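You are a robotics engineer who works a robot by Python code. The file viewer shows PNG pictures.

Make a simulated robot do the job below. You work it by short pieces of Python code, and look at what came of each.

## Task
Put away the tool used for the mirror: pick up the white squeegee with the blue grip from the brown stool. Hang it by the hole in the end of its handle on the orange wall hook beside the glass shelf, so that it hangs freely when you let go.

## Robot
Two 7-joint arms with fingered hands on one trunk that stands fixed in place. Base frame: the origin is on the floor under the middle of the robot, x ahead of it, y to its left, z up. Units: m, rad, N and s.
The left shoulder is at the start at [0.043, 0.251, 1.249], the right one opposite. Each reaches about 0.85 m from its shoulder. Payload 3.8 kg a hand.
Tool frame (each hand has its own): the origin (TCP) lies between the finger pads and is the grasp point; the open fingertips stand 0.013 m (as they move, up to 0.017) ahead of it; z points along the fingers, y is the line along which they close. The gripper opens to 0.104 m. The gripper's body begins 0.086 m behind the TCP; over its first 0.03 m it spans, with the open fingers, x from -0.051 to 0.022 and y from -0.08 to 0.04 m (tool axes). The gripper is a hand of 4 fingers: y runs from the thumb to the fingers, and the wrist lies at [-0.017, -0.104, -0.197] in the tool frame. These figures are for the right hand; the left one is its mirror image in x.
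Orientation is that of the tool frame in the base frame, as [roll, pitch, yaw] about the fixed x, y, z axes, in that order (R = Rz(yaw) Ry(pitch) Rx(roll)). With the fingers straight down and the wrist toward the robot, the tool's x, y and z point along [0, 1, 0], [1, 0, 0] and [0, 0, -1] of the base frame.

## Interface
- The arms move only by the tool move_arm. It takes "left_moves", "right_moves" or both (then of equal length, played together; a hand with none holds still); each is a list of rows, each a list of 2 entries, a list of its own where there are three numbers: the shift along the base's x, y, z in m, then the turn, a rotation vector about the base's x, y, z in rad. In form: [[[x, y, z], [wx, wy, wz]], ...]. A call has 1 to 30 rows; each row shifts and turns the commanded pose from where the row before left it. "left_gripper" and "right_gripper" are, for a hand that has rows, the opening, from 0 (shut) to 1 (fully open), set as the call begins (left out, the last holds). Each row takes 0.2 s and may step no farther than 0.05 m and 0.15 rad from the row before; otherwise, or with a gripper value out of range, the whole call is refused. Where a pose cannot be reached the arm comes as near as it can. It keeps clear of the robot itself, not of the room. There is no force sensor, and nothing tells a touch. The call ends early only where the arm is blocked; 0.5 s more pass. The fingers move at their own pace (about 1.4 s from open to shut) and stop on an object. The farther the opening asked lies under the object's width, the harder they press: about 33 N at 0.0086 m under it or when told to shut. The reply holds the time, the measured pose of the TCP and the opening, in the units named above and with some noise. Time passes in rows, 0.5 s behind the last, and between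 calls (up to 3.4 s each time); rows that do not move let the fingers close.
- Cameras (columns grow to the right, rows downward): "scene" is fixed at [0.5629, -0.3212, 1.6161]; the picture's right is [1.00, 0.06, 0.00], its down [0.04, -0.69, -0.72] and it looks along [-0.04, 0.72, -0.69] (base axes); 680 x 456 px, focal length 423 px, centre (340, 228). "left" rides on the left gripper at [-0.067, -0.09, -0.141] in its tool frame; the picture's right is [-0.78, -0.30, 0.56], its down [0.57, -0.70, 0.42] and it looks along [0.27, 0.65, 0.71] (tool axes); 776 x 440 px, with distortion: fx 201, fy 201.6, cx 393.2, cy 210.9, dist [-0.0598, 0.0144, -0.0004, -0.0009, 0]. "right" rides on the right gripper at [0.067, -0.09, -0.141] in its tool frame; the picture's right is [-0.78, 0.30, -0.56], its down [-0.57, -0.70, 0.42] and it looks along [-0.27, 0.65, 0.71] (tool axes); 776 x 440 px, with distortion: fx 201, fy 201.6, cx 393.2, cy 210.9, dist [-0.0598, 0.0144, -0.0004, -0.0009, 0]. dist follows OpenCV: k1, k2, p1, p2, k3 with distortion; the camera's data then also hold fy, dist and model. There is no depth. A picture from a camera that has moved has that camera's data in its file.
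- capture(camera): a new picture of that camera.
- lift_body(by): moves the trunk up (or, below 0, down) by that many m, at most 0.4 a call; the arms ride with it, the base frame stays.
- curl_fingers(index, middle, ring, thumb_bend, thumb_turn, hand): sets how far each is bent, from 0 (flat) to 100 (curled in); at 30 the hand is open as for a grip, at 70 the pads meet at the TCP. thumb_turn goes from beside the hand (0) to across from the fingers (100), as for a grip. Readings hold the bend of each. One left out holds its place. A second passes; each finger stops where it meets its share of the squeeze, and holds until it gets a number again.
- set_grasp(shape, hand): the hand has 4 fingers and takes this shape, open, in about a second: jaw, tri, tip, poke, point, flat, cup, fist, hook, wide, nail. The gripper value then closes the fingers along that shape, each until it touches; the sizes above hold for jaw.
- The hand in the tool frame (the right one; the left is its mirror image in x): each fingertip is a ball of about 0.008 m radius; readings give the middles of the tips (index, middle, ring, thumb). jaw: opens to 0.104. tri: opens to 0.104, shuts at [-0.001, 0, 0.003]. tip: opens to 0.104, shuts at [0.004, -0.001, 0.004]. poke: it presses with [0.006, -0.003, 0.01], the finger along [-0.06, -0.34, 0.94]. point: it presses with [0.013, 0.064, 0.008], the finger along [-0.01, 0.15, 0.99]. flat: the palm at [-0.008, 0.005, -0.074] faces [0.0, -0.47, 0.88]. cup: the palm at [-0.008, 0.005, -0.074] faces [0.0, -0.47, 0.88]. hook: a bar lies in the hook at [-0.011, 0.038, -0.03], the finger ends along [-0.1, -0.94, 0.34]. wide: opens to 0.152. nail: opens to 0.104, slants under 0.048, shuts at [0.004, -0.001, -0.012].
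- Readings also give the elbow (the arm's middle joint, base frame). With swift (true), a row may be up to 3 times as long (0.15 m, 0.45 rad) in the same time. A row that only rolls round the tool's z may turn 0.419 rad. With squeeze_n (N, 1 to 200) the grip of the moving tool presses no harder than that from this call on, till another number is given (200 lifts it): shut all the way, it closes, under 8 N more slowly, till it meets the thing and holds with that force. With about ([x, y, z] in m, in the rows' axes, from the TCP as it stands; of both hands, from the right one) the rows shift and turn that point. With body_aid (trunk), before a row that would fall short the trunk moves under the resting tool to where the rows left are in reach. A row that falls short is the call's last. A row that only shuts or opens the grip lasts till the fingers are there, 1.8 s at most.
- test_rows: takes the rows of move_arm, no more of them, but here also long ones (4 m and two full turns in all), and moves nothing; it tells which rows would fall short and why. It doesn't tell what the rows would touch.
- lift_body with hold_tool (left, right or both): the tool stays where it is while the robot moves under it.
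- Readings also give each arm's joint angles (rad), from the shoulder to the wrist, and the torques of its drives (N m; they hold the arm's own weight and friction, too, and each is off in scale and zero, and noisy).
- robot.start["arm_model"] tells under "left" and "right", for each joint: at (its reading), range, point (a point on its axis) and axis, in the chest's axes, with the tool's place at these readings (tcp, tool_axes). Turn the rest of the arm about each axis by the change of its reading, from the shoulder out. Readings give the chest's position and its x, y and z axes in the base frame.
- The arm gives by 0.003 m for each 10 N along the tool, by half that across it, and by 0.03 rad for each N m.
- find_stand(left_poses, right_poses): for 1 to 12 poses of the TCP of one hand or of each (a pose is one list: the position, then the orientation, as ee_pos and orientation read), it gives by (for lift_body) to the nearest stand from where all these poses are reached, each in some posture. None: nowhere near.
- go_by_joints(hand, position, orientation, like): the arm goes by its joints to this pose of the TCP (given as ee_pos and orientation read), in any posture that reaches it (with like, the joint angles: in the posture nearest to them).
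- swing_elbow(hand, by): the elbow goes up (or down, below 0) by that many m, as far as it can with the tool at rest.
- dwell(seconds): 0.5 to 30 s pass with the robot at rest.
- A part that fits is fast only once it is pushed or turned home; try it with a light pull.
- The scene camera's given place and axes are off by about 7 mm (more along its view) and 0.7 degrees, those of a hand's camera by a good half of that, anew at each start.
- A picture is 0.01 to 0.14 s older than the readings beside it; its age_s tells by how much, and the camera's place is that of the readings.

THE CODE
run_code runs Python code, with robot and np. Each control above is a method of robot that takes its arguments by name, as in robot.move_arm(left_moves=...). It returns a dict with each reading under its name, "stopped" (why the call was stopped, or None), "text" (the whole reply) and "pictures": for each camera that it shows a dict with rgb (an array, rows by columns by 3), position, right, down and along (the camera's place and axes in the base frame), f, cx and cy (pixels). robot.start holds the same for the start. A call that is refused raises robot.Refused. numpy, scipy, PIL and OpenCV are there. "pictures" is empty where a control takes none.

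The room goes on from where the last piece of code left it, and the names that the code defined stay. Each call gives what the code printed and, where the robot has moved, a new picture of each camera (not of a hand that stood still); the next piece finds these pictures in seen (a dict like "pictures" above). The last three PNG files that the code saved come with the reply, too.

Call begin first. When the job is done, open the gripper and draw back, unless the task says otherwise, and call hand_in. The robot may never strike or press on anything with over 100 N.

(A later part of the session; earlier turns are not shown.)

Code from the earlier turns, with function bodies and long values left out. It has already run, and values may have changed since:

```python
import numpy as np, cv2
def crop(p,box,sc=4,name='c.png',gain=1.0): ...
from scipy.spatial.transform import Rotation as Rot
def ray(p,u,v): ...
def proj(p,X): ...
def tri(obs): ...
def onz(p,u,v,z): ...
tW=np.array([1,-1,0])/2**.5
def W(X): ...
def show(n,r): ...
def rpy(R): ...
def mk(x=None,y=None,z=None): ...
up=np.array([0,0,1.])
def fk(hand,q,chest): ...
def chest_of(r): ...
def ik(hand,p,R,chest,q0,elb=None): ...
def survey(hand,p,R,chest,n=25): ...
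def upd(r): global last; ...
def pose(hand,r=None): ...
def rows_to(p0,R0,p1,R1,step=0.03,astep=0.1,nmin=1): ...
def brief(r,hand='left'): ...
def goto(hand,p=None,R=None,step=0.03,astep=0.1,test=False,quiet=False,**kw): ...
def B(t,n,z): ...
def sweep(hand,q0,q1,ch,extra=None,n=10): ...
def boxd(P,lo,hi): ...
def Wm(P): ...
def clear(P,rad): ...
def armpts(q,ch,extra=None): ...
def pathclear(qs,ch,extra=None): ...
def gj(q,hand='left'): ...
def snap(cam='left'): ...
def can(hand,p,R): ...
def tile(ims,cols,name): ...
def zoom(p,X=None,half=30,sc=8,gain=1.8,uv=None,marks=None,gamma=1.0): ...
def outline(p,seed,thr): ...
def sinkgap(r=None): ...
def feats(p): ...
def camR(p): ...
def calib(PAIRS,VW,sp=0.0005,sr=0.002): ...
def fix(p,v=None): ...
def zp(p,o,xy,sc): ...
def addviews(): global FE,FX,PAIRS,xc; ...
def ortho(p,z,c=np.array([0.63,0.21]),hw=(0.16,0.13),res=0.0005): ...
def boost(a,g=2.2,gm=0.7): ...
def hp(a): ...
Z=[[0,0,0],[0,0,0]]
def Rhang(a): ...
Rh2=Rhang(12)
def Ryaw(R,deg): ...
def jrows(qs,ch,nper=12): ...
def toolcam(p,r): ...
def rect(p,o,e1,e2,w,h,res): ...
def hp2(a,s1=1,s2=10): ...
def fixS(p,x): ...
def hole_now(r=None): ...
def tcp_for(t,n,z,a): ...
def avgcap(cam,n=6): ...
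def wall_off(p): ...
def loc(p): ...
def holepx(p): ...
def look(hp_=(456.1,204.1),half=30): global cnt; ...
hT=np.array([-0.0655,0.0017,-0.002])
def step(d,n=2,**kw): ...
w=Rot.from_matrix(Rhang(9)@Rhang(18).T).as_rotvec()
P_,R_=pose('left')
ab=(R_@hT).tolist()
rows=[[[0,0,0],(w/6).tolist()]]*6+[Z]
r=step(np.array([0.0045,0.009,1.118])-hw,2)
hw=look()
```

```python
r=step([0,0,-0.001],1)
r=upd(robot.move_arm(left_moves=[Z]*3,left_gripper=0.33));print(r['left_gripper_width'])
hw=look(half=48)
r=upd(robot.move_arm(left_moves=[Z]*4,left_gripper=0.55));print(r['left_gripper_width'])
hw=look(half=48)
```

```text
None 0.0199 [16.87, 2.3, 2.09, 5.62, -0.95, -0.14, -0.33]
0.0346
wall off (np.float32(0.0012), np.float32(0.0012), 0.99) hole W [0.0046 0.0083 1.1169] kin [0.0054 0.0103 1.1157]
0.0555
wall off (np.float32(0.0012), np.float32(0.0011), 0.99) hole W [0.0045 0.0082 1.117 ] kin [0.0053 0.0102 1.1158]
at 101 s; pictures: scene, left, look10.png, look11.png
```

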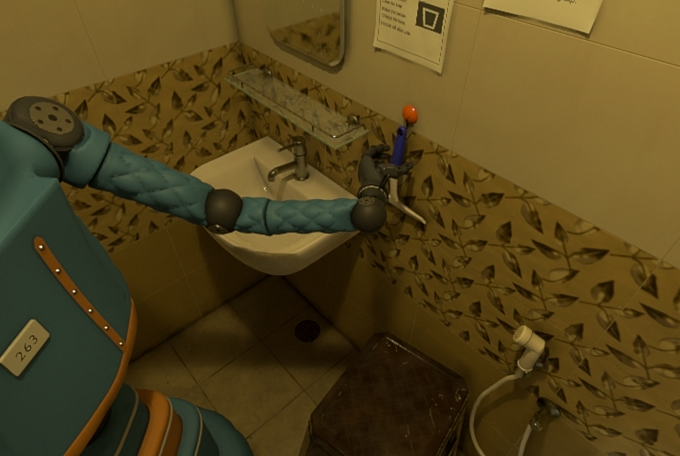

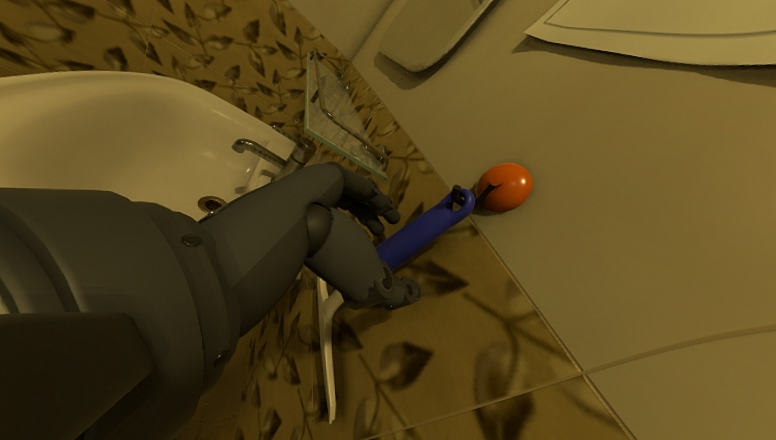

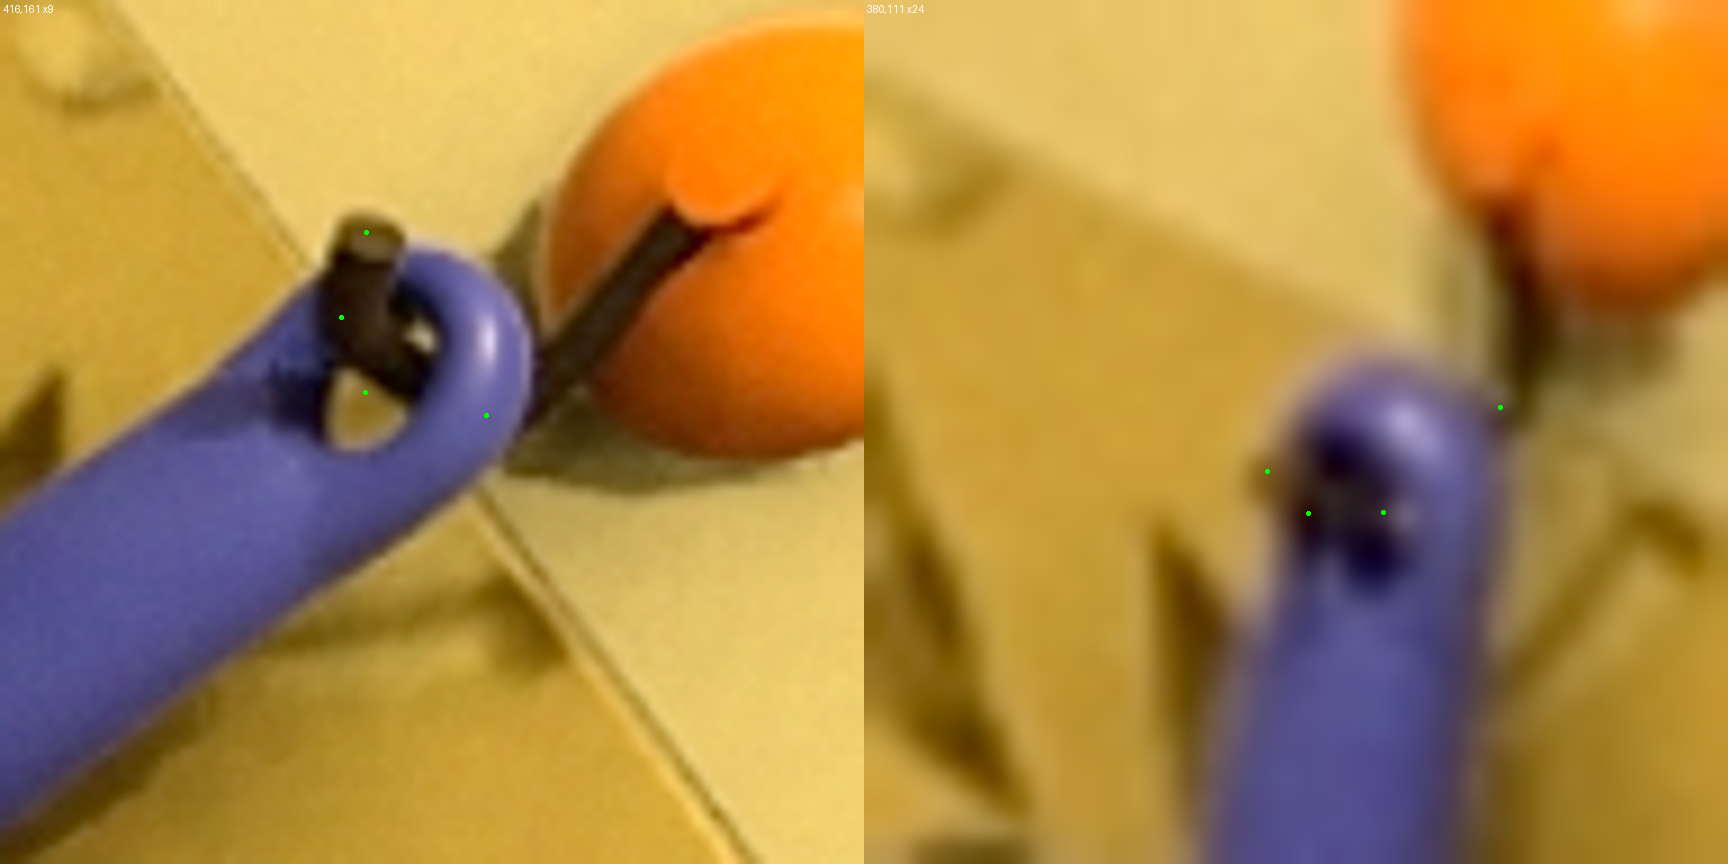

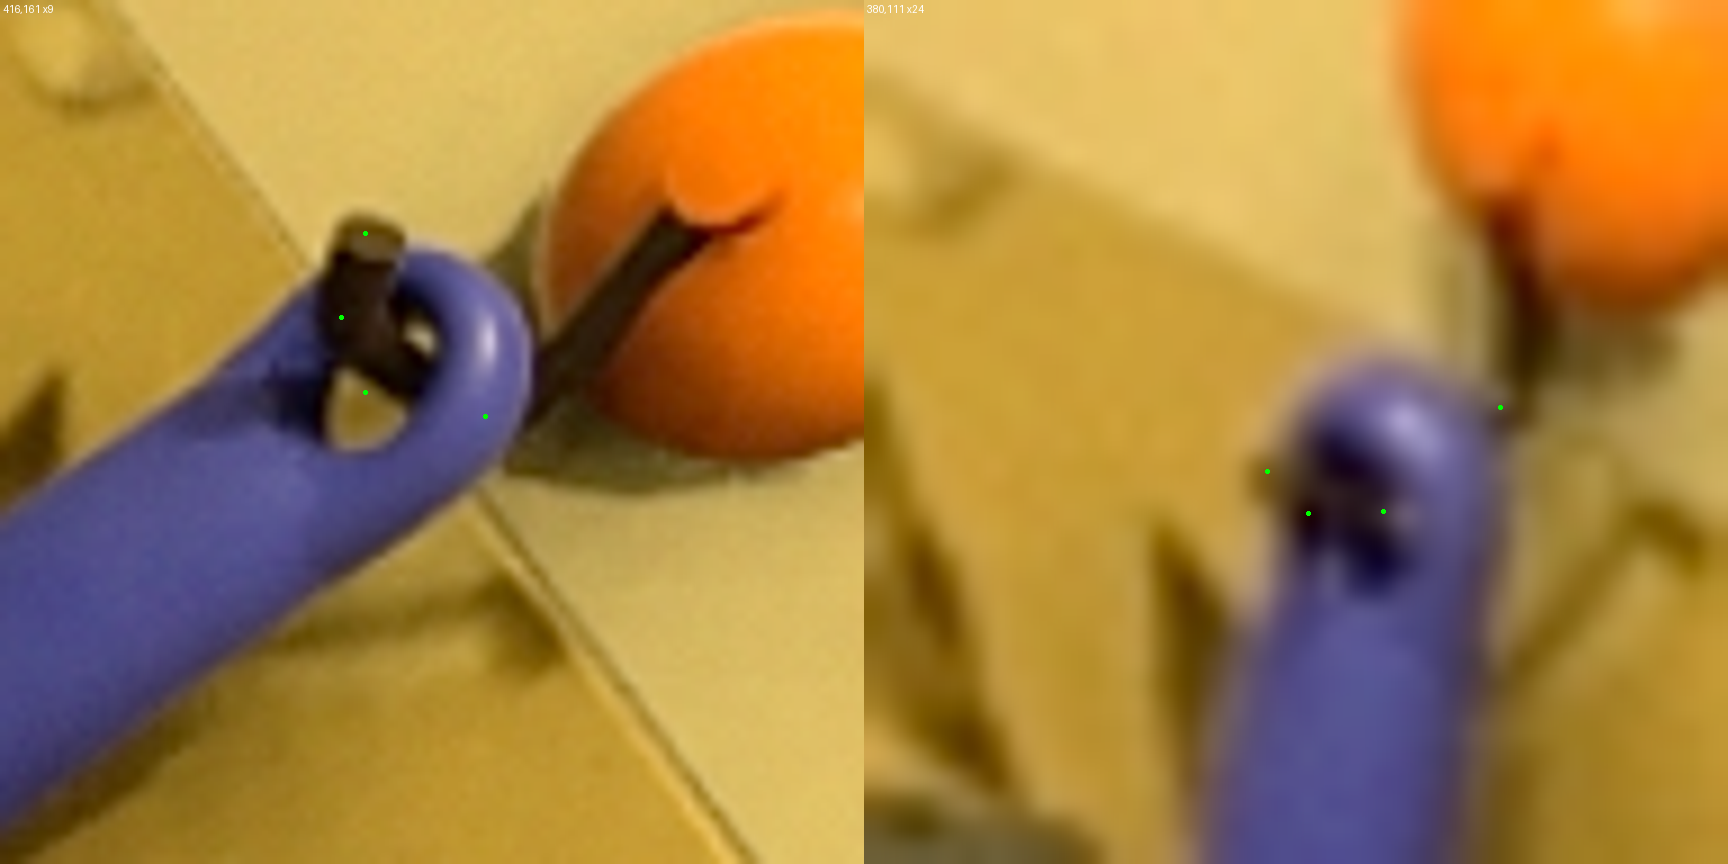

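```python
r=step([0,0.06,0],8)
P_,R_=pose('left')
if can('left',B(0.03,0.17,1.07),R_): r=goto('left',B(0.03,0.17,1.07),R_,step=0.02)
F1=(snap(),snap('scene'))
Rn=Ryaw(Rh2,-35)
if can('left',np.array([0.58,0.22,1.10]),Rn): r=goto('left',[0.58,0.22,1.10],Rn,step=0.02,astep=0.06,left_gripper=1.0)
F2=(snap(),snap('scene'))
r=upd(robot.dwell(seconds=5))
F3=(snap(),snap('scene'))
c=B(0,0,1.02)
tile([zoom(fix(F1[0]),c,110,3,gain=1.8,gamma=0.8),zoom(fix(F3[0]),c,82,4,gain=1.8,gamma=0.8),zoom(F2[1],c,82,4,gain=1.8,gamma=0.8),zoom(F3[1],c,82,4,gain=1.8,gamma=0.8)],2,'final1.png')
boost(rect(fix(F3[0]),B(-0.15,0.0,1.2),tW,-up,600,700,0.0005),1.6,0.9).save('final2.png')
```

```text
None 0.0555 [16.16, 2.27, 2.38, 7.17, -1.51, -0.35, -0.28]
stopped None t 104.7 pos [0.5627, 0.38, 1.0676] ori [3.12, 1.407, -2.376] w 0.0555 
  q [0.613, 0.122, -0.407, 1.541, 1.899, 1.906, -0.508] elb [0.2368, 0.2776, 0.9908] chest [0.0263, -0.0005, 1.2489] 
  tq [15.33, 0.58, 2.5, 6.31, -1.31, -0.68, -0.19]
stopped None t 107.4 pos [0.5794, 0.2182, 1.1017] ori [-3.125, 1.369, -2.951] w 0.1018 
  q [0.538, 0.066, -0.614, 1.878, 2.075, 1.698, -0.742] elb [0.2112, 0.2532, 0.9735] chest [0.0259, -0.0008, 1.2495] 
  tq [13.18, -2.27, 2.17, 5.91, -1.37, -0.69, -0.32]
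at 112 s; pictures: scene, left, final1.png, final2.png
```

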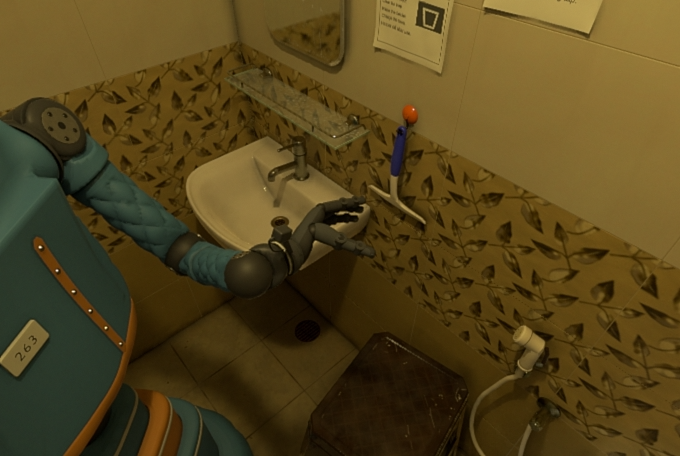

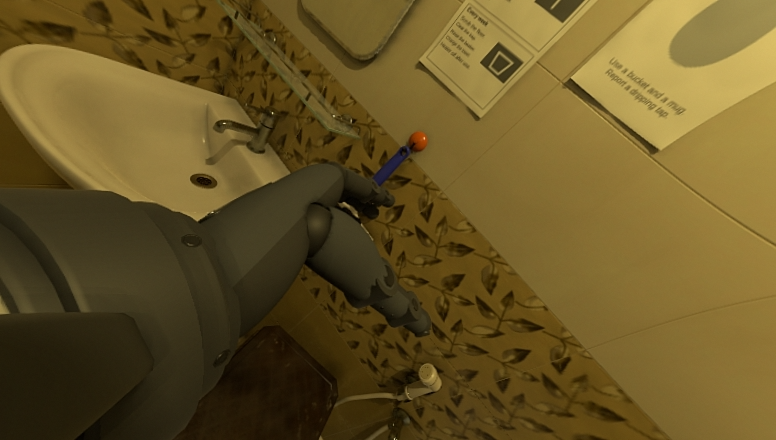

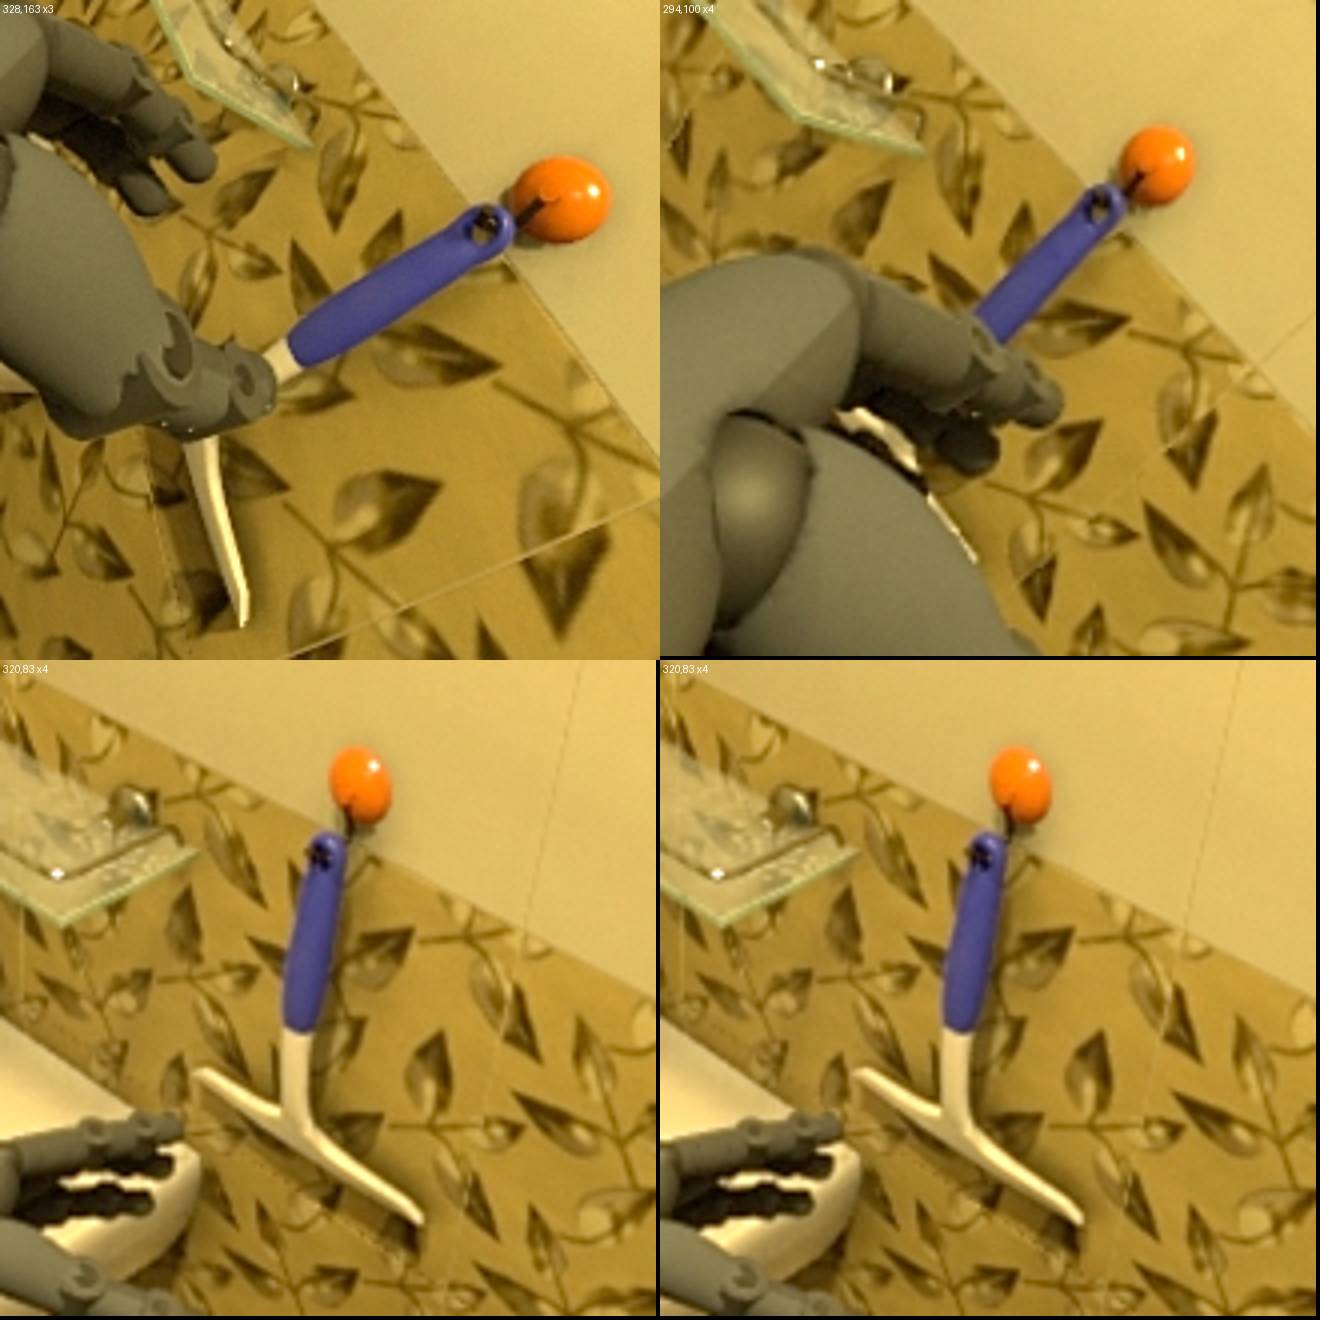

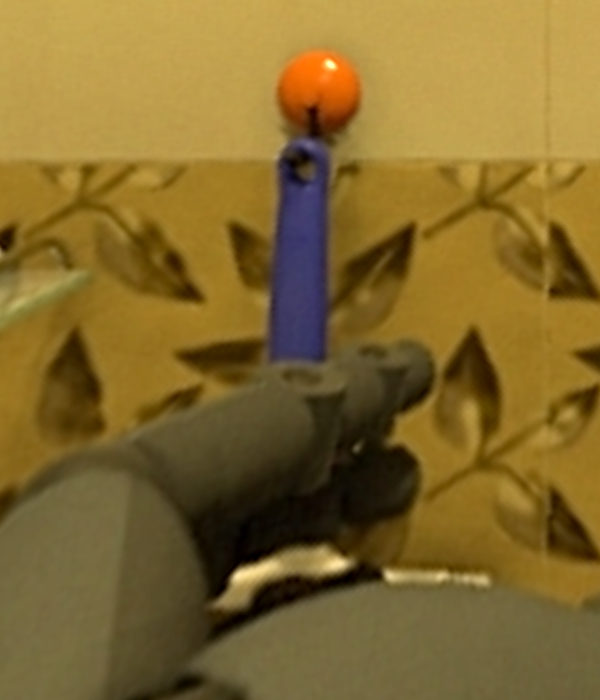

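Request:
hand_in()

```text
Handed in.
```

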